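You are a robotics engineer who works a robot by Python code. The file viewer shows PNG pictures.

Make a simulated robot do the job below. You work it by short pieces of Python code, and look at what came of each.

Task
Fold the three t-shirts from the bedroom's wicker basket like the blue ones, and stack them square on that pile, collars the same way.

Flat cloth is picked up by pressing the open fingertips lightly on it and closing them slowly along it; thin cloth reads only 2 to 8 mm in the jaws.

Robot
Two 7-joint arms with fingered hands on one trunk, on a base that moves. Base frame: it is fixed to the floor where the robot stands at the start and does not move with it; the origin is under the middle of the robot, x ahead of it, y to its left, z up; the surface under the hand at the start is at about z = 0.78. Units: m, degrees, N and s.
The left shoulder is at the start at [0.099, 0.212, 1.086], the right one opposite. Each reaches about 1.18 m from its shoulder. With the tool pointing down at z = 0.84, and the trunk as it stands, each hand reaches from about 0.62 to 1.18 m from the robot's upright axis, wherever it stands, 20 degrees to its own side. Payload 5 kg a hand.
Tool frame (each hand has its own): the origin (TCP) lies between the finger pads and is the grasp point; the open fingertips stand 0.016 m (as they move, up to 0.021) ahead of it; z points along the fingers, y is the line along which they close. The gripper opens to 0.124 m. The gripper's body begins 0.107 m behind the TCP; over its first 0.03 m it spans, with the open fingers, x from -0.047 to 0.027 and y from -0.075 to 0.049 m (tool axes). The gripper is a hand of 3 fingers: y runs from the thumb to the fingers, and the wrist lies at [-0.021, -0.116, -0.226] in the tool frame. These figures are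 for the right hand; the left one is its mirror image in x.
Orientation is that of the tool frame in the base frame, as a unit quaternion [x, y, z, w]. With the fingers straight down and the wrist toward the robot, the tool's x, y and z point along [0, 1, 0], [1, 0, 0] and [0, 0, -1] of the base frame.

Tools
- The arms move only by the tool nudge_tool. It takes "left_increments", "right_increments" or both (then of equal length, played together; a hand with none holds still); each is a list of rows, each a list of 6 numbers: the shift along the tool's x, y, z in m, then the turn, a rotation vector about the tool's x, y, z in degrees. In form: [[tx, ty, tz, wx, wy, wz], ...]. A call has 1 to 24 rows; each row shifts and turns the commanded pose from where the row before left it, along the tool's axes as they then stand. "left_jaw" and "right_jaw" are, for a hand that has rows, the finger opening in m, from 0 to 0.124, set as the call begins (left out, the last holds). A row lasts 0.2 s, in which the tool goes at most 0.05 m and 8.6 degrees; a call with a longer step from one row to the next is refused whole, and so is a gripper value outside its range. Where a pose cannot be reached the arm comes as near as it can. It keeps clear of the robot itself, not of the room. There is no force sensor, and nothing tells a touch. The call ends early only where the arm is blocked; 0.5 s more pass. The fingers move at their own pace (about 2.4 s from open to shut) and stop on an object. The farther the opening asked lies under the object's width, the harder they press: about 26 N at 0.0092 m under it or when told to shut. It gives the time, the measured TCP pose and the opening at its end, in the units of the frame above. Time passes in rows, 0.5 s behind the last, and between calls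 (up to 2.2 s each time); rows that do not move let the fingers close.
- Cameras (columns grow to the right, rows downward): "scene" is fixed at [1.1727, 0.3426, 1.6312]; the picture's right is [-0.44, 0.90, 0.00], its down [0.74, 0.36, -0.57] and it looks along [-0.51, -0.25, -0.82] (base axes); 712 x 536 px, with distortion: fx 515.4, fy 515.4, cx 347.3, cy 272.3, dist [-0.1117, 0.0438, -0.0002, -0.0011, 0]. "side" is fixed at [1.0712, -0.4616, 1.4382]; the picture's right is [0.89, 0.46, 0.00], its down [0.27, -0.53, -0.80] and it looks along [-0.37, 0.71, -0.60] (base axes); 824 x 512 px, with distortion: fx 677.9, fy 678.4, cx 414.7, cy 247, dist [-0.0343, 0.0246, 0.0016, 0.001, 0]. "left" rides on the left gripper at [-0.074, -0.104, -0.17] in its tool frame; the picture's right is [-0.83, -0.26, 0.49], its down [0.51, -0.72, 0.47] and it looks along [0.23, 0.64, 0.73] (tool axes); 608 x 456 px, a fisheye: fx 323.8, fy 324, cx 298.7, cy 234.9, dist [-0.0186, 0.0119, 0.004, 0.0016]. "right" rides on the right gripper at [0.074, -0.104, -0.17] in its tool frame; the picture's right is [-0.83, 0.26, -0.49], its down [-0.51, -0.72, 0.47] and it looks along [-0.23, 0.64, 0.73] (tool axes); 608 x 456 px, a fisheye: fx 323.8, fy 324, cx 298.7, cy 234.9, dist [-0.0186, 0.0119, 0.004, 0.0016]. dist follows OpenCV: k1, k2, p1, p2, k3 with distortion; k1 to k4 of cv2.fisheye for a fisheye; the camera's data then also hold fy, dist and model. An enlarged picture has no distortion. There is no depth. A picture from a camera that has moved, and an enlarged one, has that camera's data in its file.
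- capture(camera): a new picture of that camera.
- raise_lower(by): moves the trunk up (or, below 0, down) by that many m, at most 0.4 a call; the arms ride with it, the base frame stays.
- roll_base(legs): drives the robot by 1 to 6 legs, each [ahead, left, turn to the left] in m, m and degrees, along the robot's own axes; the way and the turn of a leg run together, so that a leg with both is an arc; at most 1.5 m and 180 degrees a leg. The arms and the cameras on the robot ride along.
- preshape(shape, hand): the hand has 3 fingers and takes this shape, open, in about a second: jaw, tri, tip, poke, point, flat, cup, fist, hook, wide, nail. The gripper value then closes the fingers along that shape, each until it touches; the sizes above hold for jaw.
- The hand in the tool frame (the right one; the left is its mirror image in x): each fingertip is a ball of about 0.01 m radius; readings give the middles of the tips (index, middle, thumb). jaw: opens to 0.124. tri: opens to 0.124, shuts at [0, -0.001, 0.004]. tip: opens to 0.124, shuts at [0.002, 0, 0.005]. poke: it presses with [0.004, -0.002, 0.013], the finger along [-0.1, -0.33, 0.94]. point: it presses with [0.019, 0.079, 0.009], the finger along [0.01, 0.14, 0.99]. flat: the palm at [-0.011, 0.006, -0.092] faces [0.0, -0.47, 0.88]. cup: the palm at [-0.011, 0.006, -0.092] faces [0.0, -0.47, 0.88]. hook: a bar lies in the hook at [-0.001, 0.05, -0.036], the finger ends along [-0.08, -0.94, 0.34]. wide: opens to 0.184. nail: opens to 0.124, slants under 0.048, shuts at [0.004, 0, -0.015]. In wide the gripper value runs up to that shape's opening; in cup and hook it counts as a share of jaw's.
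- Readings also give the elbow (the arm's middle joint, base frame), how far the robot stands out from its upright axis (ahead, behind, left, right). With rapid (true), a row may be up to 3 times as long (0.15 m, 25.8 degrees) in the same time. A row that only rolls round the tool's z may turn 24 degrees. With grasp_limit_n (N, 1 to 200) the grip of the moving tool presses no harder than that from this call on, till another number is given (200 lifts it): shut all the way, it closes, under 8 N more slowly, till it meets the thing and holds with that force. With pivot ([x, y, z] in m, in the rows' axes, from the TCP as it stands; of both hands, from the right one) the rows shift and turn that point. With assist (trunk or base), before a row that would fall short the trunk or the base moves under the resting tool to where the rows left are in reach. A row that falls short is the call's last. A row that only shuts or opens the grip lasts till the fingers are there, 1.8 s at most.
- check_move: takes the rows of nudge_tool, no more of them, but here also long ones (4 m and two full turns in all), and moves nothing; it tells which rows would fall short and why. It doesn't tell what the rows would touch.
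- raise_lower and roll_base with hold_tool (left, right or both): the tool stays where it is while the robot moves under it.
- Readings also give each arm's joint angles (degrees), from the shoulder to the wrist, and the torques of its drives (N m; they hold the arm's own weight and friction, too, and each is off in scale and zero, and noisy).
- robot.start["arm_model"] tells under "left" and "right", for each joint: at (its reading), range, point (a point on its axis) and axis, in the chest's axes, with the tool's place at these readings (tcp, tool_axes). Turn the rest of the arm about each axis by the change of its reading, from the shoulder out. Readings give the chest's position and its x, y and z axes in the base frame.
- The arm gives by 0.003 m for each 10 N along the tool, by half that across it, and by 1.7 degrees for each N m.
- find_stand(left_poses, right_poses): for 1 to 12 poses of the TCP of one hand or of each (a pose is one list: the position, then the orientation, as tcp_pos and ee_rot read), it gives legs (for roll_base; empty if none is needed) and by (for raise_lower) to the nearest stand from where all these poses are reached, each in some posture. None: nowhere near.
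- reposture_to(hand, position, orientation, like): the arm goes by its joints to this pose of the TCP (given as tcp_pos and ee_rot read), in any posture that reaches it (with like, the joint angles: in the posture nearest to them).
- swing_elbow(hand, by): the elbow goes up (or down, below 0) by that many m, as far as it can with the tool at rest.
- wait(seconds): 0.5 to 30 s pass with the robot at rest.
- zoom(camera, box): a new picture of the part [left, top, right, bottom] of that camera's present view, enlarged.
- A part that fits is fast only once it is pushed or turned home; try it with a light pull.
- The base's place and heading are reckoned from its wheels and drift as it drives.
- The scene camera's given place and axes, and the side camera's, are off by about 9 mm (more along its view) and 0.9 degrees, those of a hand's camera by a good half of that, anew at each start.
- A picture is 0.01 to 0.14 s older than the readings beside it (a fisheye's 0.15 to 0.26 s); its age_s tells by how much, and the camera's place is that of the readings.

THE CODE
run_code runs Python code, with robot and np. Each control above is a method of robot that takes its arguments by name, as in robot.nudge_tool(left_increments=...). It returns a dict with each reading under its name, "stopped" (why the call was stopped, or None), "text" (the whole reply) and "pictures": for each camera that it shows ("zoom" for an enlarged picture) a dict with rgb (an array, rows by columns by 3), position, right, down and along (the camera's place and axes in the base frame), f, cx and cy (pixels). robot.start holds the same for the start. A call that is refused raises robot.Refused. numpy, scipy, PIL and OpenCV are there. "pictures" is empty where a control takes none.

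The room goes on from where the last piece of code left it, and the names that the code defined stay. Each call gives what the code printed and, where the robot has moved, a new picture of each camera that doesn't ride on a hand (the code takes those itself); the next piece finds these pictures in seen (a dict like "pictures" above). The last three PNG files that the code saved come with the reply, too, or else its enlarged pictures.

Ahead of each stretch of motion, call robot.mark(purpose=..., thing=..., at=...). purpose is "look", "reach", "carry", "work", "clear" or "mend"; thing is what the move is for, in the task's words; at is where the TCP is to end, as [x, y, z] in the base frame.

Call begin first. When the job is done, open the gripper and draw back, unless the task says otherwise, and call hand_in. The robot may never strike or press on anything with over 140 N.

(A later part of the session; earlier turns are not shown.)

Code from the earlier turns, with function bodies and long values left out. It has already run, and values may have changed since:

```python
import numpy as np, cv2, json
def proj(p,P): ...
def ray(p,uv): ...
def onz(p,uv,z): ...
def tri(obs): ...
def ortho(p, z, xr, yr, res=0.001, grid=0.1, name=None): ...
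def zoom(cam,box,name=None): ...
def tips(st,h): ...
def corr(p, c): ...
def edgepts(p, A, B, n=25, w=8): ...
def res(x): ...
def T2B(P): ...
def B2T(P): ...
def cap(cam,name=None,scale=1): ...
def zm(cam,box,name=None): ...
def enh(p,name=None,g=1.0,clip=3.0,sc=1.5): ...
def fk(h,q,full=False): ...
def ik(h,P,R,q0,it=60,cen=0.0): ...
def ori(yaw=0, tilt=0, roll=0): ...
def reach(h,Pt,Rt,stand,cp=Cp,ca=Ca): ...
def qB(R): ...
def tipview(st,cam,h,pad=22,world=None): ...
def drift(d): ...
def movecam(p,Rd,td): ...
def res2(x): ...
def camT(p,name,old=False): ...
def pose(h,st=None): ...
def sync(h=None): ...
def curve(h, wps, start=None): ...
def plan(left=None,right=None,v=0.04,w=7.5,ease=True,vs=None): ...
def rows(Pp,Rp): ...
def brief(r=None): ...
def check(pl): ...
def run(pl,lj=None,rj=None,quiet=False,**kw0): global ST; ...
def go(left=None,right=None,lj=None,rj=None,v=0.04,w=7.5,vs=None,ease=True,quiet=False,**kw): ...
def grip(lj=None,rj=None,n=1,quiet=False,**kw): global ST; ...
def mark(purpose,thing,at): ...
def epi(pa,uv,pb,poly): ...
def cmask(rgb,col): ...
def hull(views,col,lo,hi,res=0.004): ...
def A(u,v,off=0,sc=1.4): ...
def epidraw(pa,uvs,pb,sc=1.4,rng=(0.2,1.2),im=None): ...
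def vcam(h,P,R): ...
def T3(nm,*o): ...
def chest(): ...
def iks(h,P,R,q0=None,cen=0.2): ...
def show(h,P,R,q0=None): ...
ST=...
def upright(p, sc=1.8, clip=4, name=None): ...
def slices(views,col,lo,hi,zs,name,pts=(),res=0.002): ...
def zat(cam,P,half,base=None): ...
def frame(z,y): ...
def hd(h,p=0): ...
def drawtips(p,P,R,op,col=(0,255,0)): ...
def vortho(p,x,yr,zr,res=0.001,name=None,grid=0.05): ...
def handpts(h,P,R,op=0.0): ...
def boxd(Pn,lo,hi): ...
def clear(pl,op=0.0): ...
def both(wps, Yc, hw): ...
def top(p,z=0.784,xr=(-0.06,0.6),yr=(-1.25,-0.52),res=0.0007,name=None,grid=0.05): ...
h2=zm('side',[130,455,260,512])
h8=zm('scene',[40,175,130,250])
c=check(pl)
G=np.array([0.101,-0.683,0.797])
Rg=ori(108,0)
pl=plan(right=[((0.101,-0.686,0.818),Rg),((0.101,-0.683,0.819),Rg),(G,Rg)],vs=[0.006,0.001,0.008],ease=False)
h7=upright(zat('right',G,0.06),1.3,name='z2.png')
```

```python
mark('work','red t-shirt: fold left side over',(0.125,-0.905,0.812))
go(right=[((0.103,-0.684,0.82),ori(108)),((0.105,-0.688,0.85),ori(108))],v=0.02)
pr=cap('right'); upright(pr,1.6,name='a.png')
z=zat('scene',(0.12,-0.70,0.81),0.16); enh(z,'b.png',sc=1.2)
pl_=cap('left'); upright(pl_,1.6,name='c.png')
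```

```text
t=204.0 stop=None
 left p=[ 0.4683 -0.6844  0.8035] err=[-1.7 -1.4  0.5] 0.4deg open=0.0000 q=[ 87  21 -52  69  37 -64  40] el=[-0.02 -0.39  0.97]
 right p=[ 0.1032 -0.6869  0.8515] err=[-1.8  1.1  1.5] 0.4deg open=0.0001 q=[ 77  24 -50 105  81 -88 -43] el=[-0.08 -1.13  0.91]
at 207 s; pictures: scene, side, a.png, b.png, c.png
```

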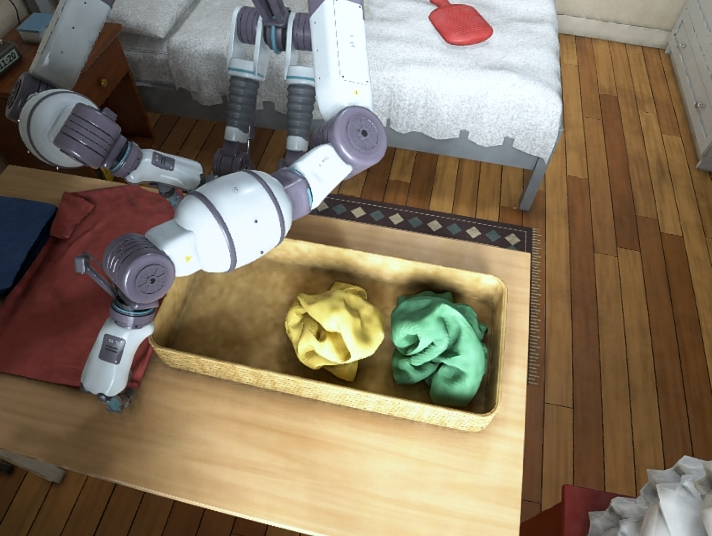

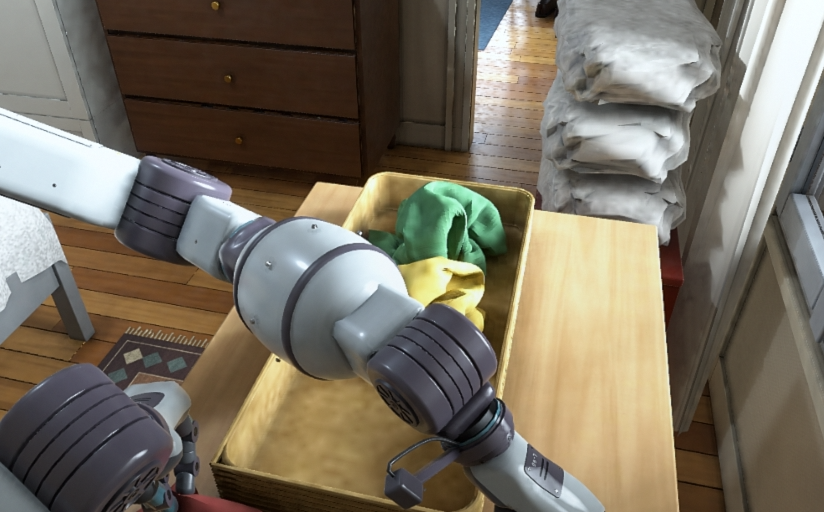

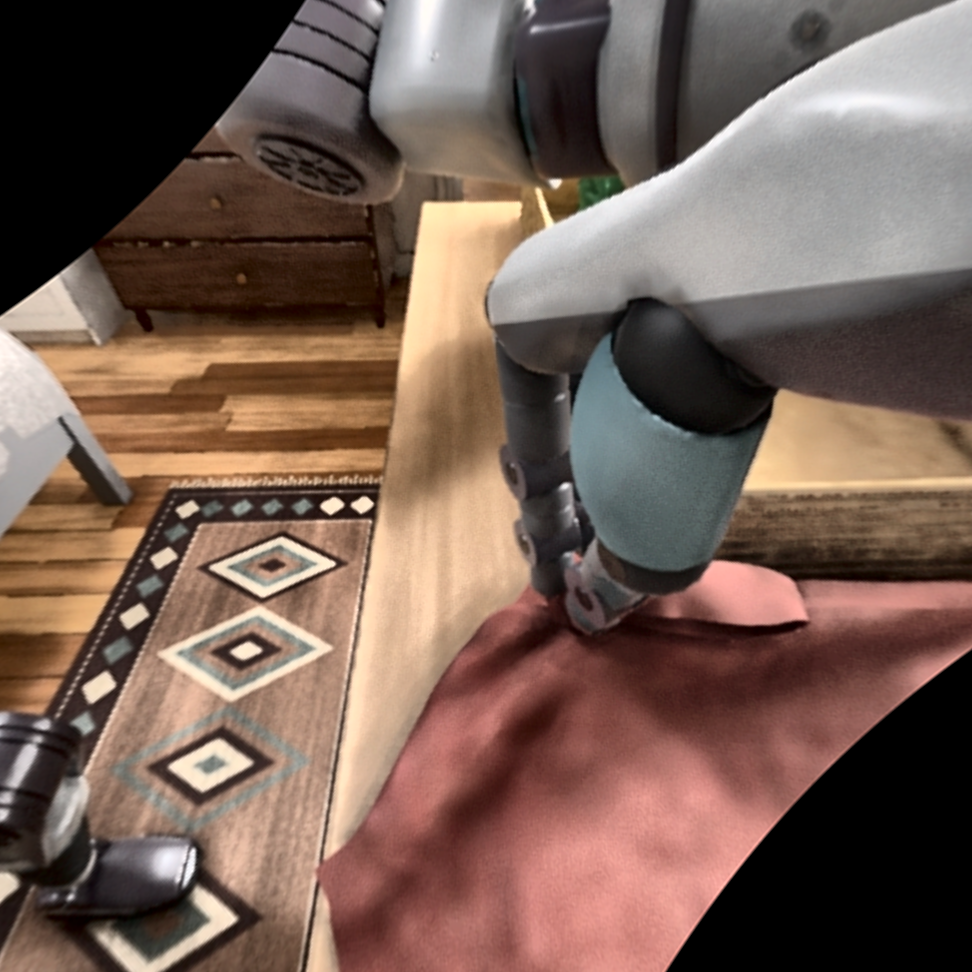

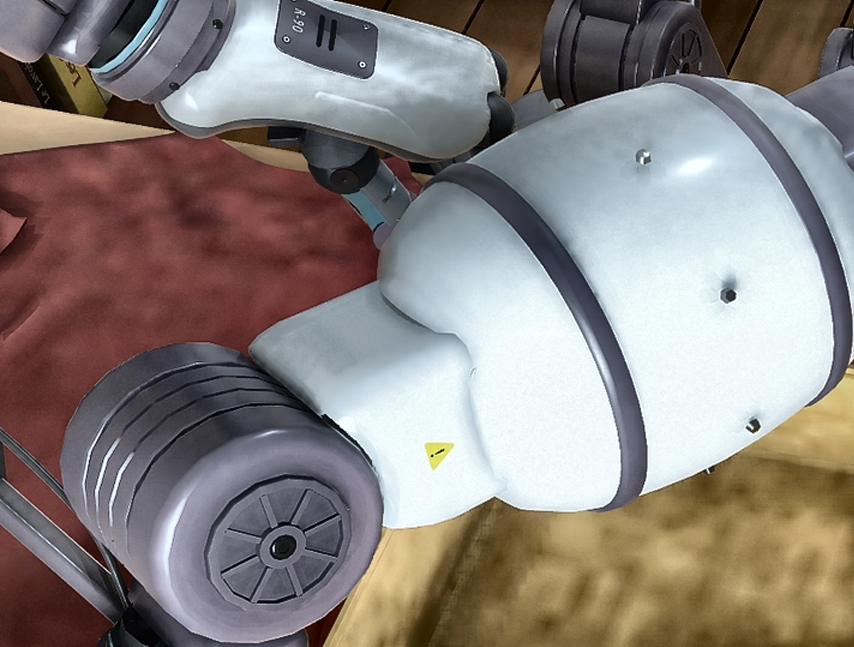

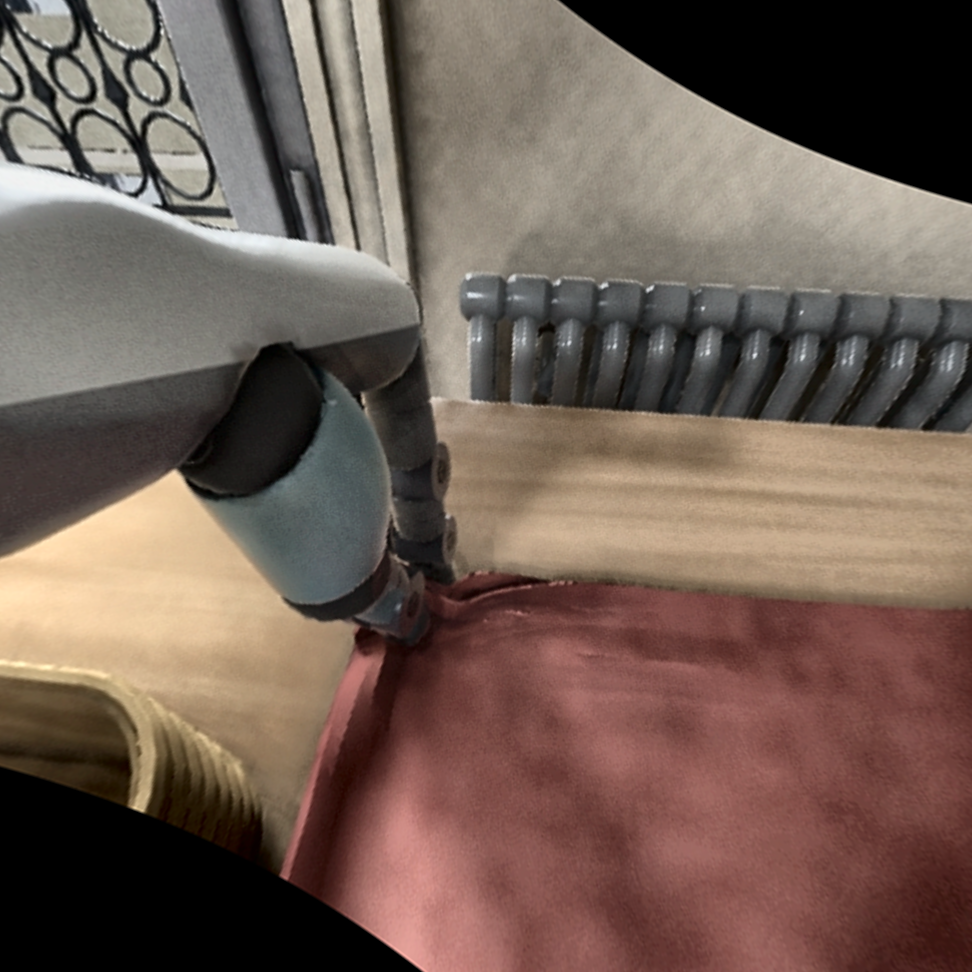

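```python
mark('mend','red t-shirt: let the caught body layer go',(0.101,-0.68,0.81))
go(right=[((0.101,-0.678,0.808),ori(108))],v=0.02)
grip(rj=0.04,n=3)
pr=cap('right'); upright(pr,1.6,name='a.png')
z=zat('right',(0.11,-0.68,0.795),0.07,pr); upright(z,1.3,name='b.png')
```

```text
t=208.1 stop=None
 left p=[ 0.4683 -0.6844  0.8035] err=[-1.7 -1.4  0.5] 0.5deg open=0.0000 q=[ 87  21 -52  69  37 -64  40] el=[-0.02 -0.39  0.97]
 right p=[ 0.1003 -0.6765  0.8086] err=[-0.7  1.5  0.6] 0.4deg open=0.0001 q=[ 74  23 -52 103  78 -86 -45] el=[-0.09 -1.12  0.89]
t=209.8 stop=None
 left p=[ 0.4683 -0.6844  0.8034] err=[-1.7 -1.4  0.4] 0.4deg open=0.0000 q=[ 87  21 -52  69  37 -64  40] el=[-0.02 -0.39  0.97]
 right p=[ 0.1002 -0.6765  0.8087] err=[-0.8  1.5  0.7] 0.4deg open=0.0407 q=[ 74  23 -52 104  78 -86 -45] el=[-0.09 -1.12  0.89]
at 210 s; pictures: scene, side, a.png, b.png
```

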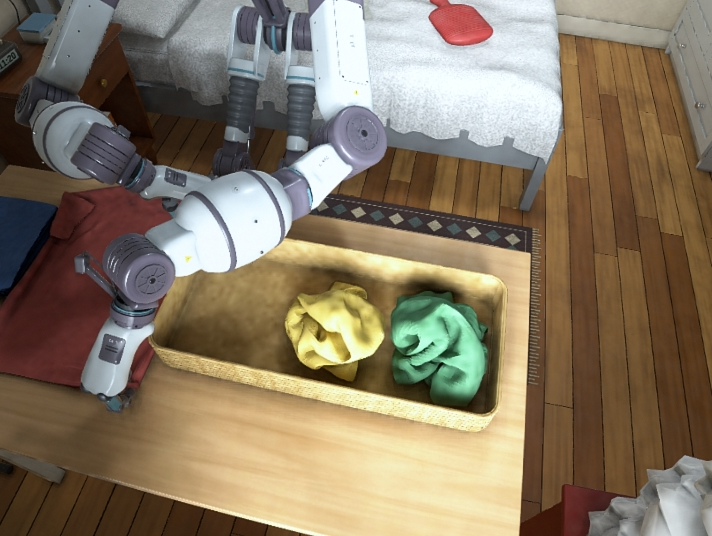

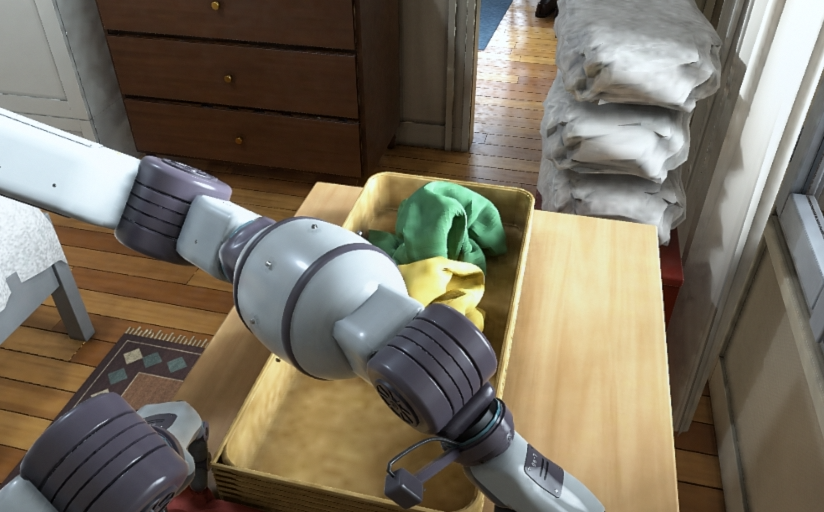

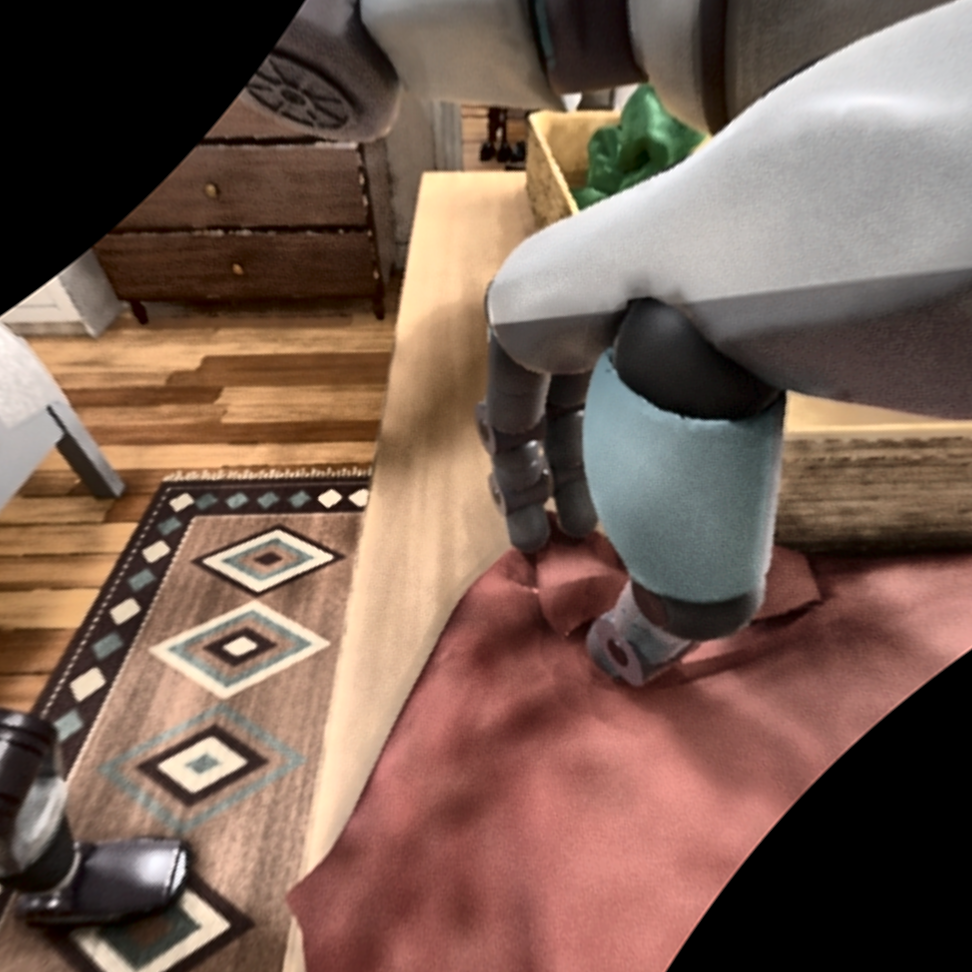

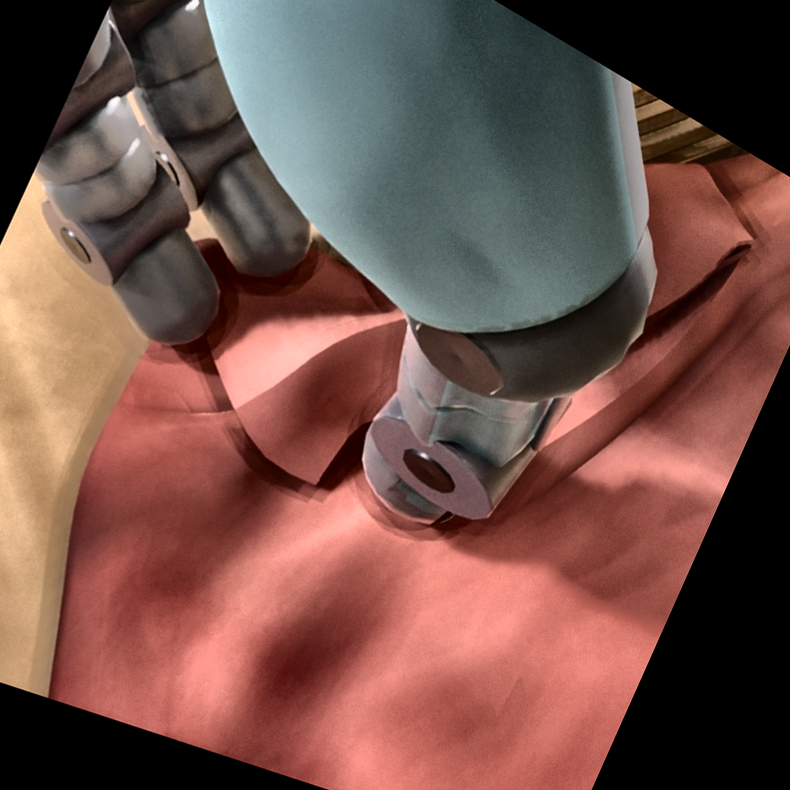

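```python
mark('work','red t-shirt: fold left side over',(0.125,-0.905,0.812))
grip(rj=0.0,n=4,grasp_limit_n=7)
go(right=[((0.103,-0.68,0.825),ori(108)),((0.105,-0.684,0.85),ori(108))],v=0.02)
pr=cap('right'); upright(pr,1.6,name='a.png')
z=zat('right',(0.11,-0.68,0.825),0.08,pr); upright(z,1.3,name='b.png')
```

```text
t=212.3 stop=None
 left p=[ 0.4683 -0.6844  0.8034] err=[-1.7 -1.4  0.4] 0.4deg open=0.0000 q=[ 87  21 -52  69  37 -64  40] el=[-0.02 -0.39  0.97]
 right p=[ 0.1002 -0.6765  0.8087] err=[-0.8  1.5  0.7] 0.4deg open=0.0000 q=[ 74  23 -52 104  78 -86 -45] el=[-0.09 -1.12  0.89]
t=213.5 stop=None
 left p=[ 0.4684 -0.6843  0.8033] err=[-1.6 -1.3  0.3] 0.4deg open=0.0000 q=[ 87  21 -52  69  37 -64  40] el=[-0.02 -0.39  0.97]
 right p=[ 0.1041 -0.6828  0.8503] err=[-0.9  1.2  0.3] 0.4deg open=0.0000 q=[ 77  23 -50 105  81 -89 -43] el=[-0.08 -1.12  0.91]
at 215 s; pictures: scene, side, a.png, b.png
```

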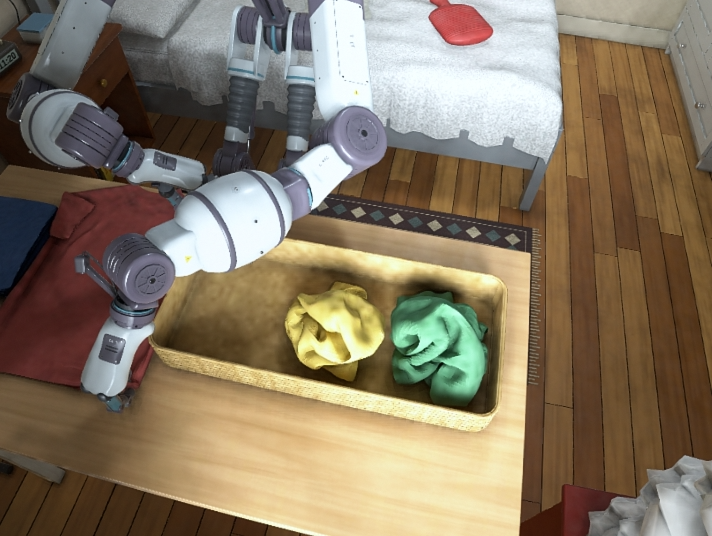

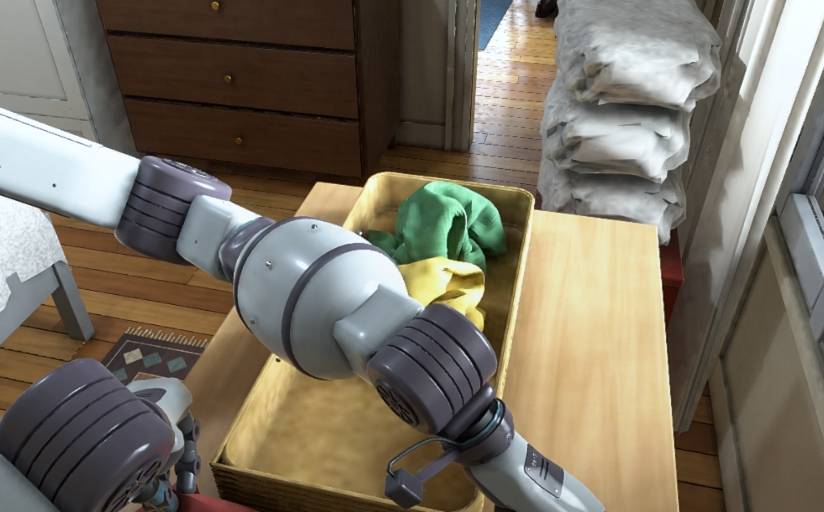

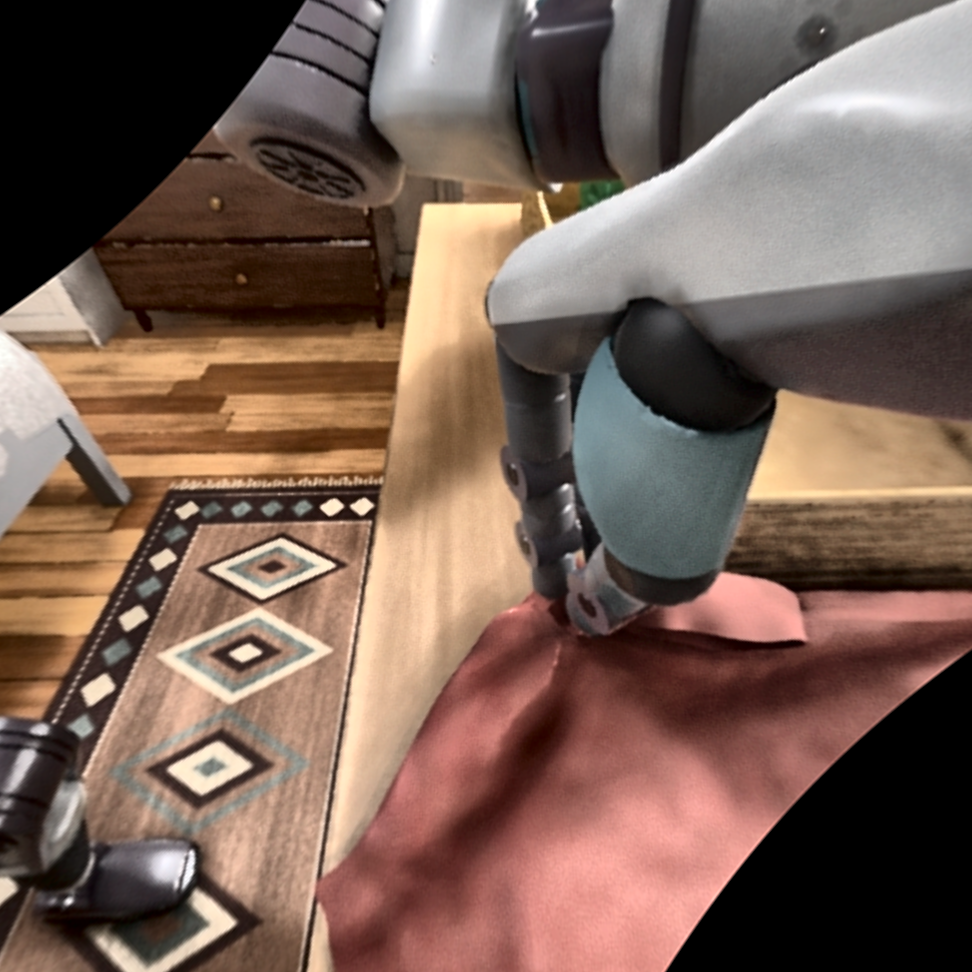

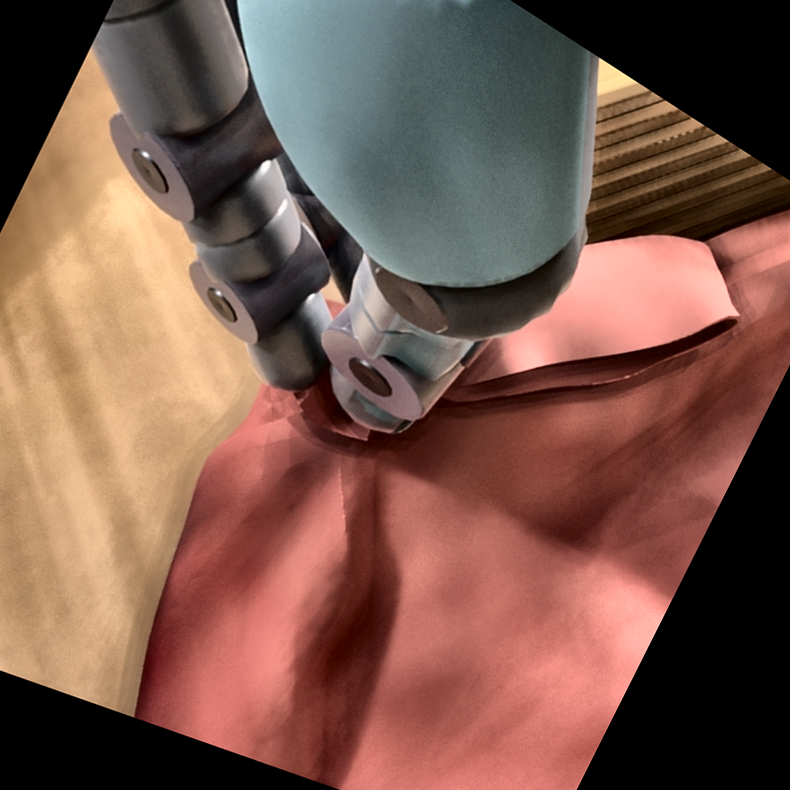

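```python
z=zm('side',[120,440,300,512]); enh(z,'a.png',sc=1.2)
z=zat('right',(0.10,-0.685,0.835),0.035,pr); upright(z,1.3,name='b.png')
z=zm('scene',[130,160,220,240]); enh(z,'c.png',sc=1.0)
```

```text
at 219 s; pictures: a.png, b.png, c.png
```

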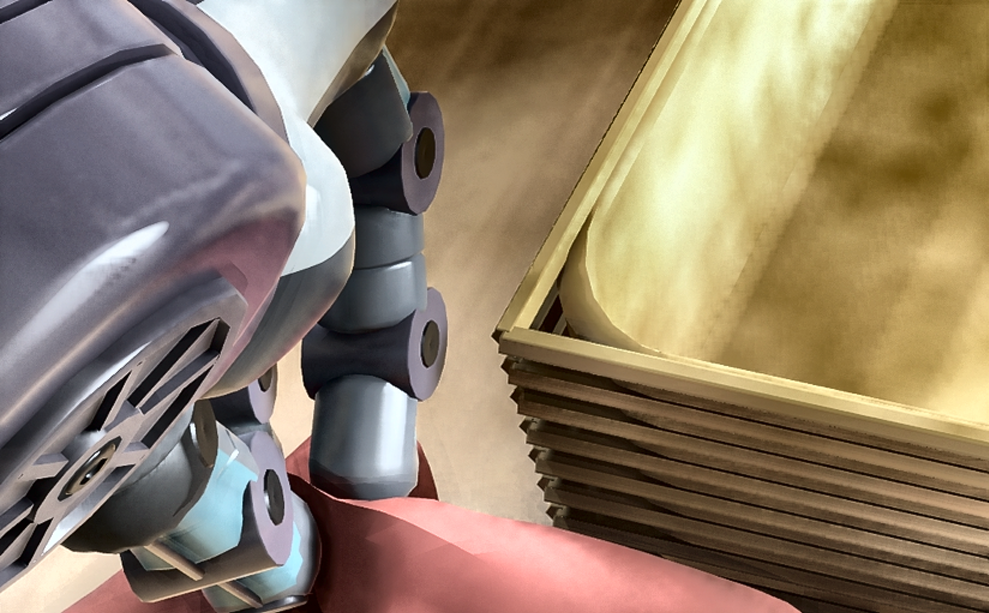

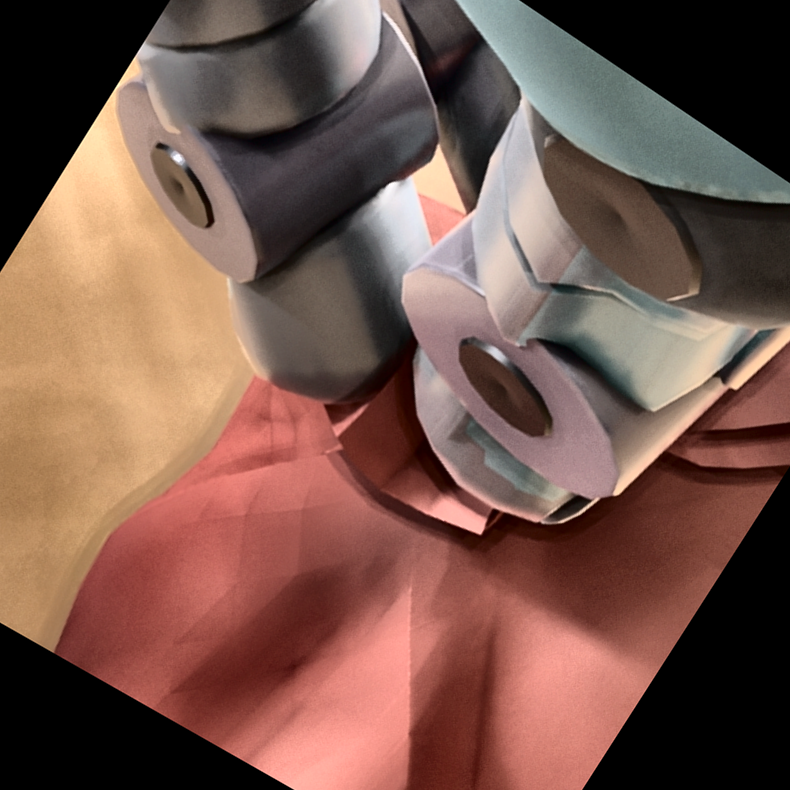

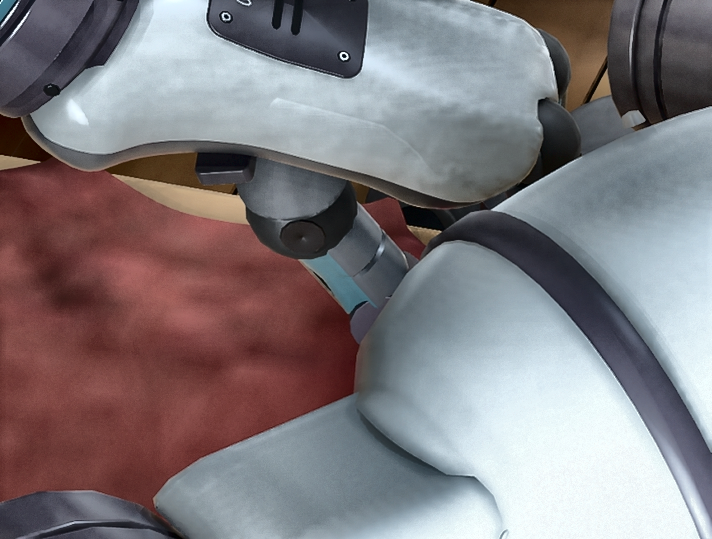

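```python
zs=z
ur=upright(pr,1.6)
for nm,uv in [('neck',(318,885)),('mid',(365,815)),('mid2',(420,715)),('shoulder',(490,622)),('top',(530,598)),('undertip',(805,640)),('side edge',(880,592))]:
    print(nm,[np.round(onz(ur,uv,zz),3).tolist() for zz in (0.785,0.80,0.82)])
print()
for uv in [(110,175),(150,197),(200,215),(248,224),(365,203),(400,200)]:
    print(uv,[np.round(onz(zs,uv,zz),3).tolist() for zz in (0.785,0.80,0.82,0.84)])
print(pr['position'])
pl_=cap('left'); enh(pl_,'a.png',sc=1.5)
```

```text
neck [[[0.003, -0.773, 0.785]], [[0.007, -0.775, 0.8]], [[0.012, -0.777, 0.82]]]
mid [[[0.017, -0.751, 0.785]], [[0.02, -0.754, 0.8]], [[0.024, -0.759, 0.82]]]
mid2 [[[0.037, -0.713, 0.785]], [[0.039, -0.719, 0.8]], [[0.041, -0.726, 0.82]]]
shoulder [[[0.071, -0.667, 0.785]], [[0.07, -0.676, 0.8]], [[0.07, -0.687, 0.82]]]
top [[[0.093, -0.654, 0.785]], [[0.091, -0.663, 0.8]], [[0.088, -0.676, 0.82]]]
undertip [[[0.228, -0.683, 0.785]], [[0.217, -0.691, 0.8]], [[0.204, -0.701, 0.82]]]
side edge [[[0.281, -0.657, 0.785]], [[0.268, -0.666, 0.8]], [[0.249, -0.679, 0.82]]]

(110, 175) [[[0.006, -0.876, 0.785]], [[0.019, -0.865, 0.8]], [[0.035, -0.85, 0.82]], [[0.052, -0.834, 0.84]]]
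(150, 197) [[[0.013, -0.858, 0.785]], [[0.025, -0.847, 0.8]], [[0.041, -0.832, 0.82]], [[0.058, -0.818, 0.84]]]
(200, 215) [[[0.017, -0.838, 0.785]], [[0.029, -0.827, 0.8]], [[0.045, -0.813, 0.82]], [[0.061, -0.799, 0.84]]]
(248, 224) [[[0.017, -0.821, 0.785]], [[0.029, -0.81, 0.8]], [[0.046, -0.796, 0.82]], [[0.062, -0.782, 0.84]]]
(365, 203) [[[-0.001, -0.786, 0.785]], [[0.012, -0.776, 0.8]], [[0.029, -0.763, 0.82]], [[0.045, -0.75, 0.84]]]
(400, 200) [[[-0.004, -0.775, 0.785]], [[0.008, -0.765, 0.8]], [[0.025, -0.752, 0.82]], [[0.042, -0.739, 0.84]]]
[ 0.06342431 -0.80497433  1.02343235]
at 221 s; pictures: a.png
```

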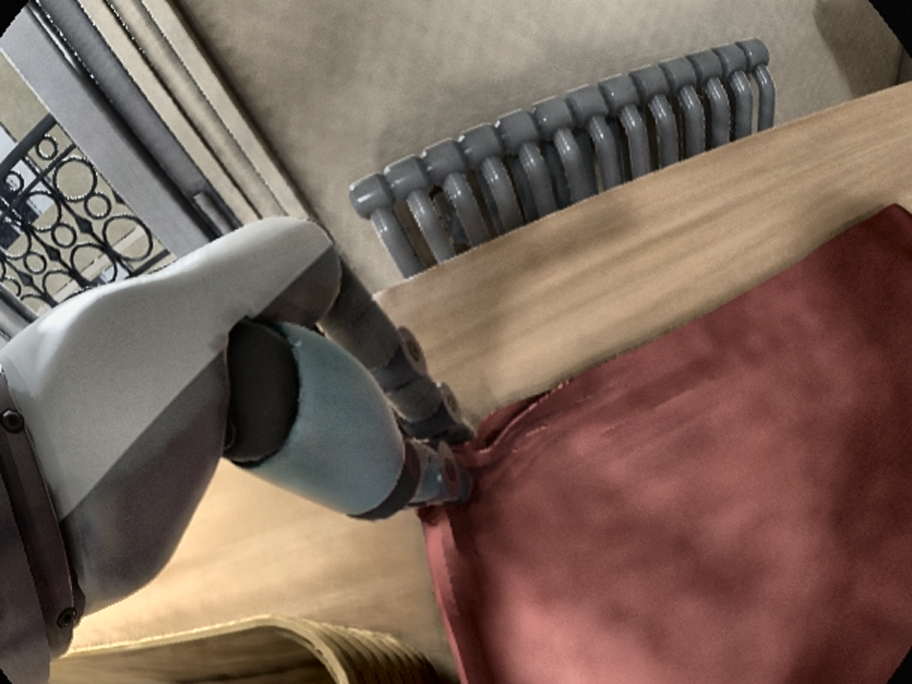

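```python
pl=plan(left=[((0.47,-0.693,0.822),ori(3,0,-10)),((0.47,-0.71,0.835),ori(8,0,-8))],right=[((0.108,-0.705,0.868),ori(106)),((0.11,-0.735,0.878),ori(102))],v=0.025)
clear(pl); run(pl)
pr=cap('right'); ur=upright(pr,1.6,name='a.png')
z=zat('right',(0.11,-0.715,0.85),0.08,pr); upright(z,1.3,name='b.png')
z=zm('side',[60,400,360,512]); enh(z,'c.png',sc=1.2)
```

```text
left clear: basket 0.023@0 table 0.005 pile 0.268 arm 0.063 ikerr 0.000 end q [ 89  18 -53  71  30 -72  51]
right clear: basket -0.001@0 table 0.054 pile 0.226 arm 0.081 ikerr 0.000 end q [ 77  28 -46 109  82 -89 -39]
hand-hand 0.106@4
t=221.8 stop=None
 left p=[ 0.468  -0.7093  0.8336] err=[-2.   0.7 -1.4] 0.3deg open=0.0000 q=[ 89  18 -52  71  30 -72  51] el=[-0.01 -0.42  0.98]
 right p=[ 0.1085 -0.7335  0.8784] err=[-1.5  1.5  0.4] 0.3deg open=0.0000 q=[ 77  28 -46 109  82 -89 -38] el=[-0.09 -1.17  0.92]
at 222 s; pictures: scene, side, a.png, b.png, c.png
```

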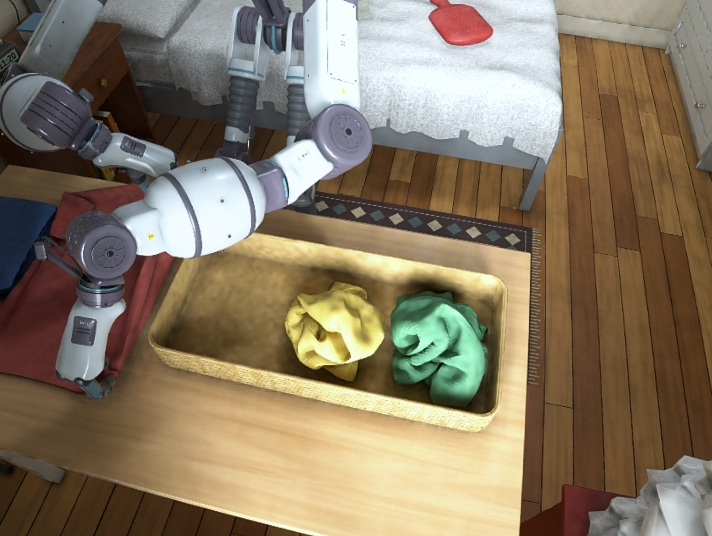

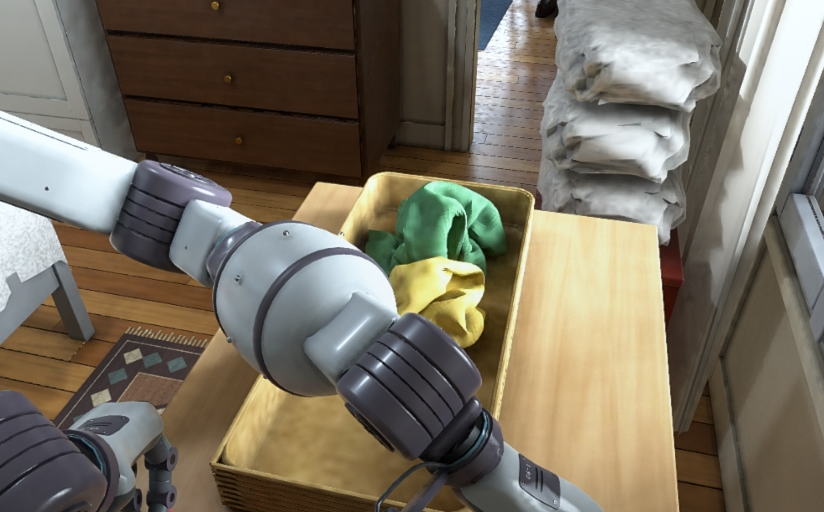

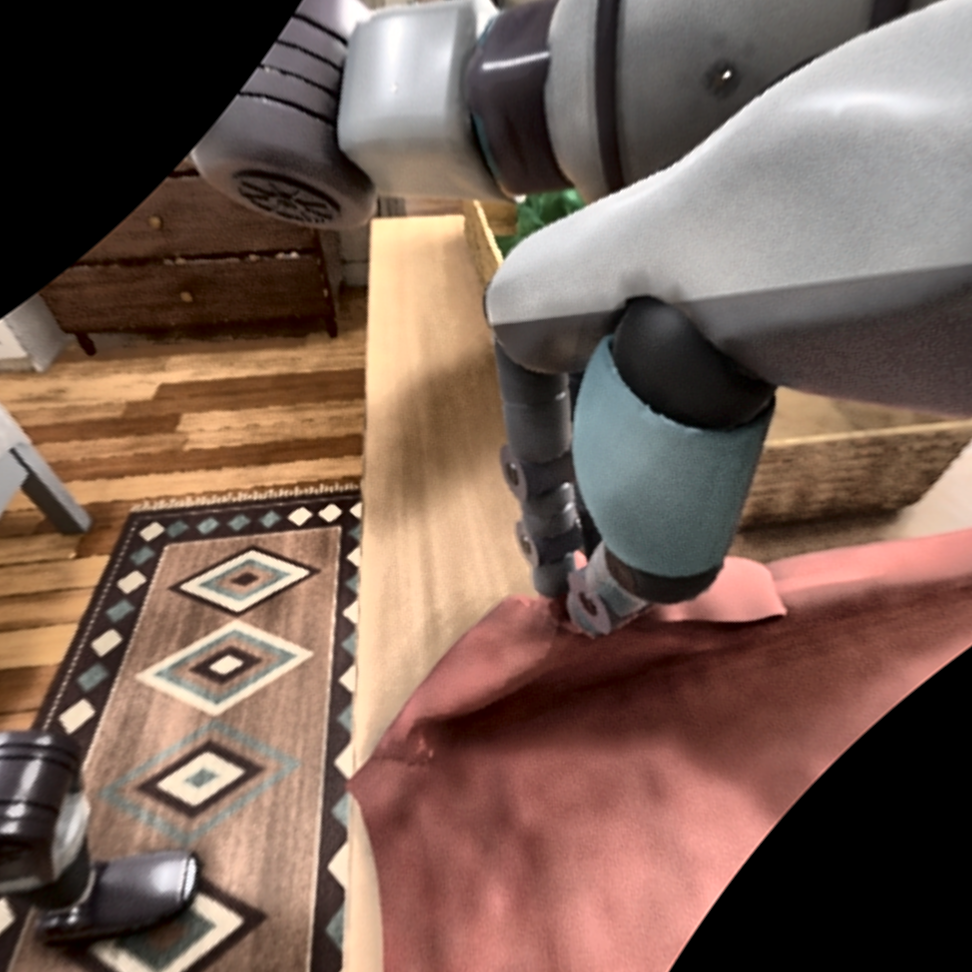

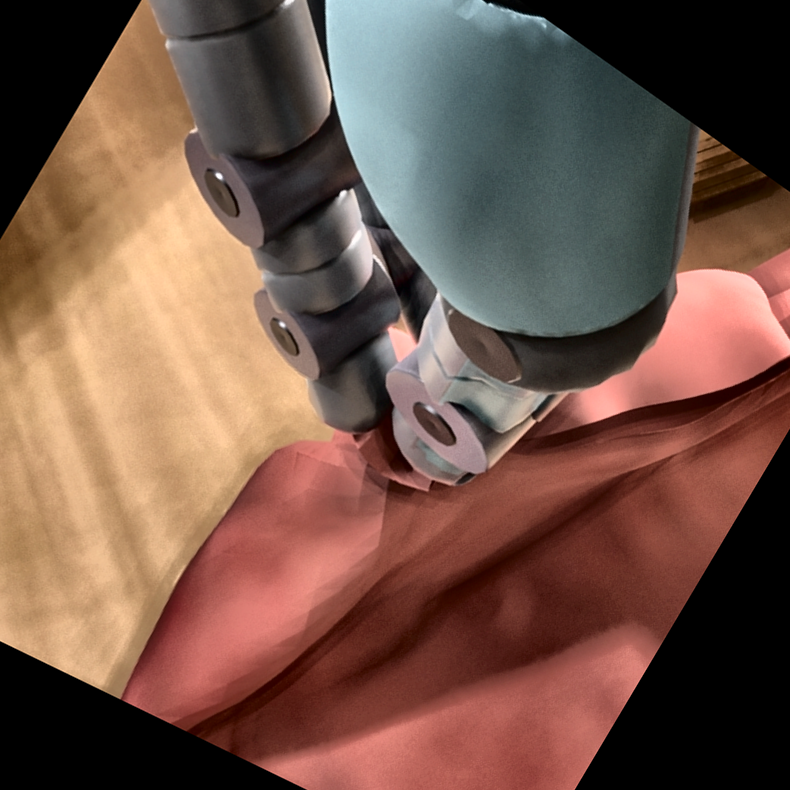

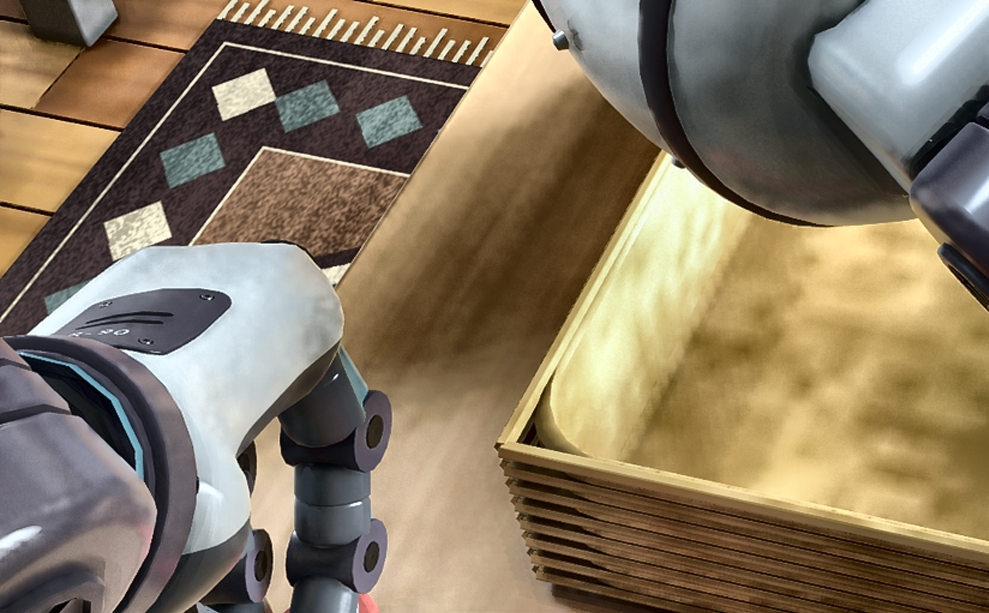

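```python
pl=plan(left=[((0.47,-0.75,0.842),ori(12,0,10)),((0.47,-0.783,0.812),ori(15,0,25))],right=[((0.108,-0.772,0.862),ori(98,0,5)),((0.105,-0.797,0.815),ori(95,0,10))],v=0.025)
clear(pl); check(pl)
```

```text
left clear: basket 0.057@0 table 0.013 pile 0.108 arm 0.082 ikerr 0.000 end q [100  -5 -68  41  16 -87  50]
right clear: basket 0.048@0 table 0.017 pile 0.140 arm 0.096 ikerr 0.000 end q [ 71  33 -44 105  86 -88 -38]
hand-hand 0.053@7
check: every row is in reach
left fingertips at the last pose, as now bent (base frame): [[1.068, -0.237, 0.802], [1.054, -0.219, 0.814], [1.048, -0.238, 0.807]]
right fingertips at the last pose, as now bent (base frame): [[0.699, -0.333, 0.812], [0.722, -0.326, 0.808], [0.713, -0.347, 0.812]]
at 222 s; pictures: scene, side
```

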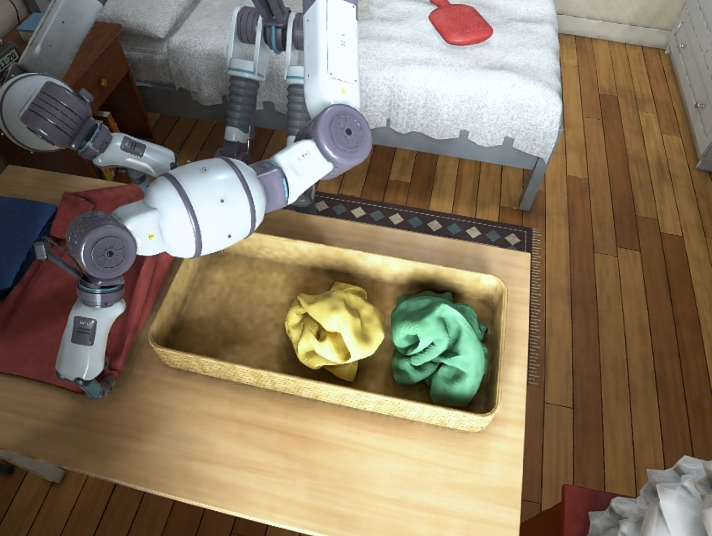

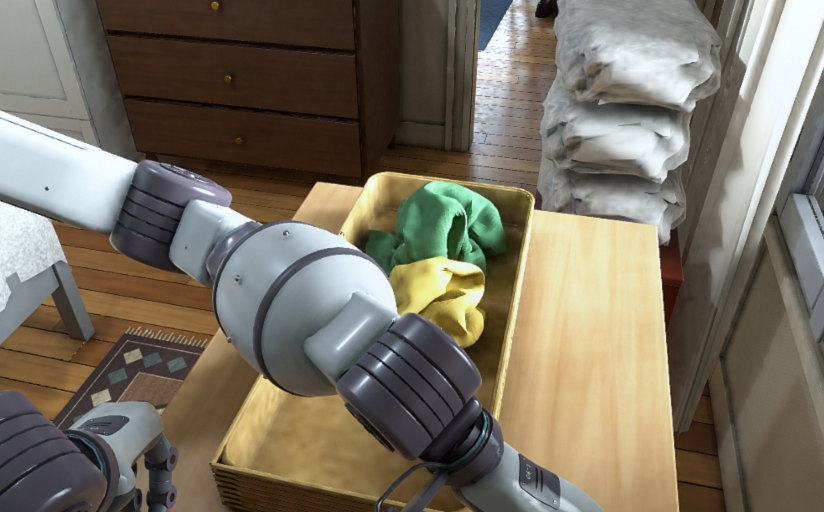

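```python
run(pl)
pr=cap('right'); ur=upright(pr,1.6,name='a.png')
pl_=cap('left'); ul=upright(pl_,1.6,name='b.png')
ps=cap('scene'); zs=zm('scene',[0,150,260,430]); top(zs,0.79,name='c.png')
```

```text
t=224.1 stop=None
 left p=[ 0.4687 -0.7832  0.8122] err=[-1.3 -0.2  0.2] 0.3deg open=0.0000 q=[101  -4 -72  41  20 -87  52] el=[ 0.03 -0.61  1.06]
 right p=[ 0.1032 -0.7962  0.816 ] err=[-1.8  0.8  1. ] 0.3deg open=0.0000 q=[ 71  33 -44 105  86 -88 -38] el=[-0.13 -1.2   0.9 ]
at 224 s; pictures: scene, side, a.png, b.png, c.png
```

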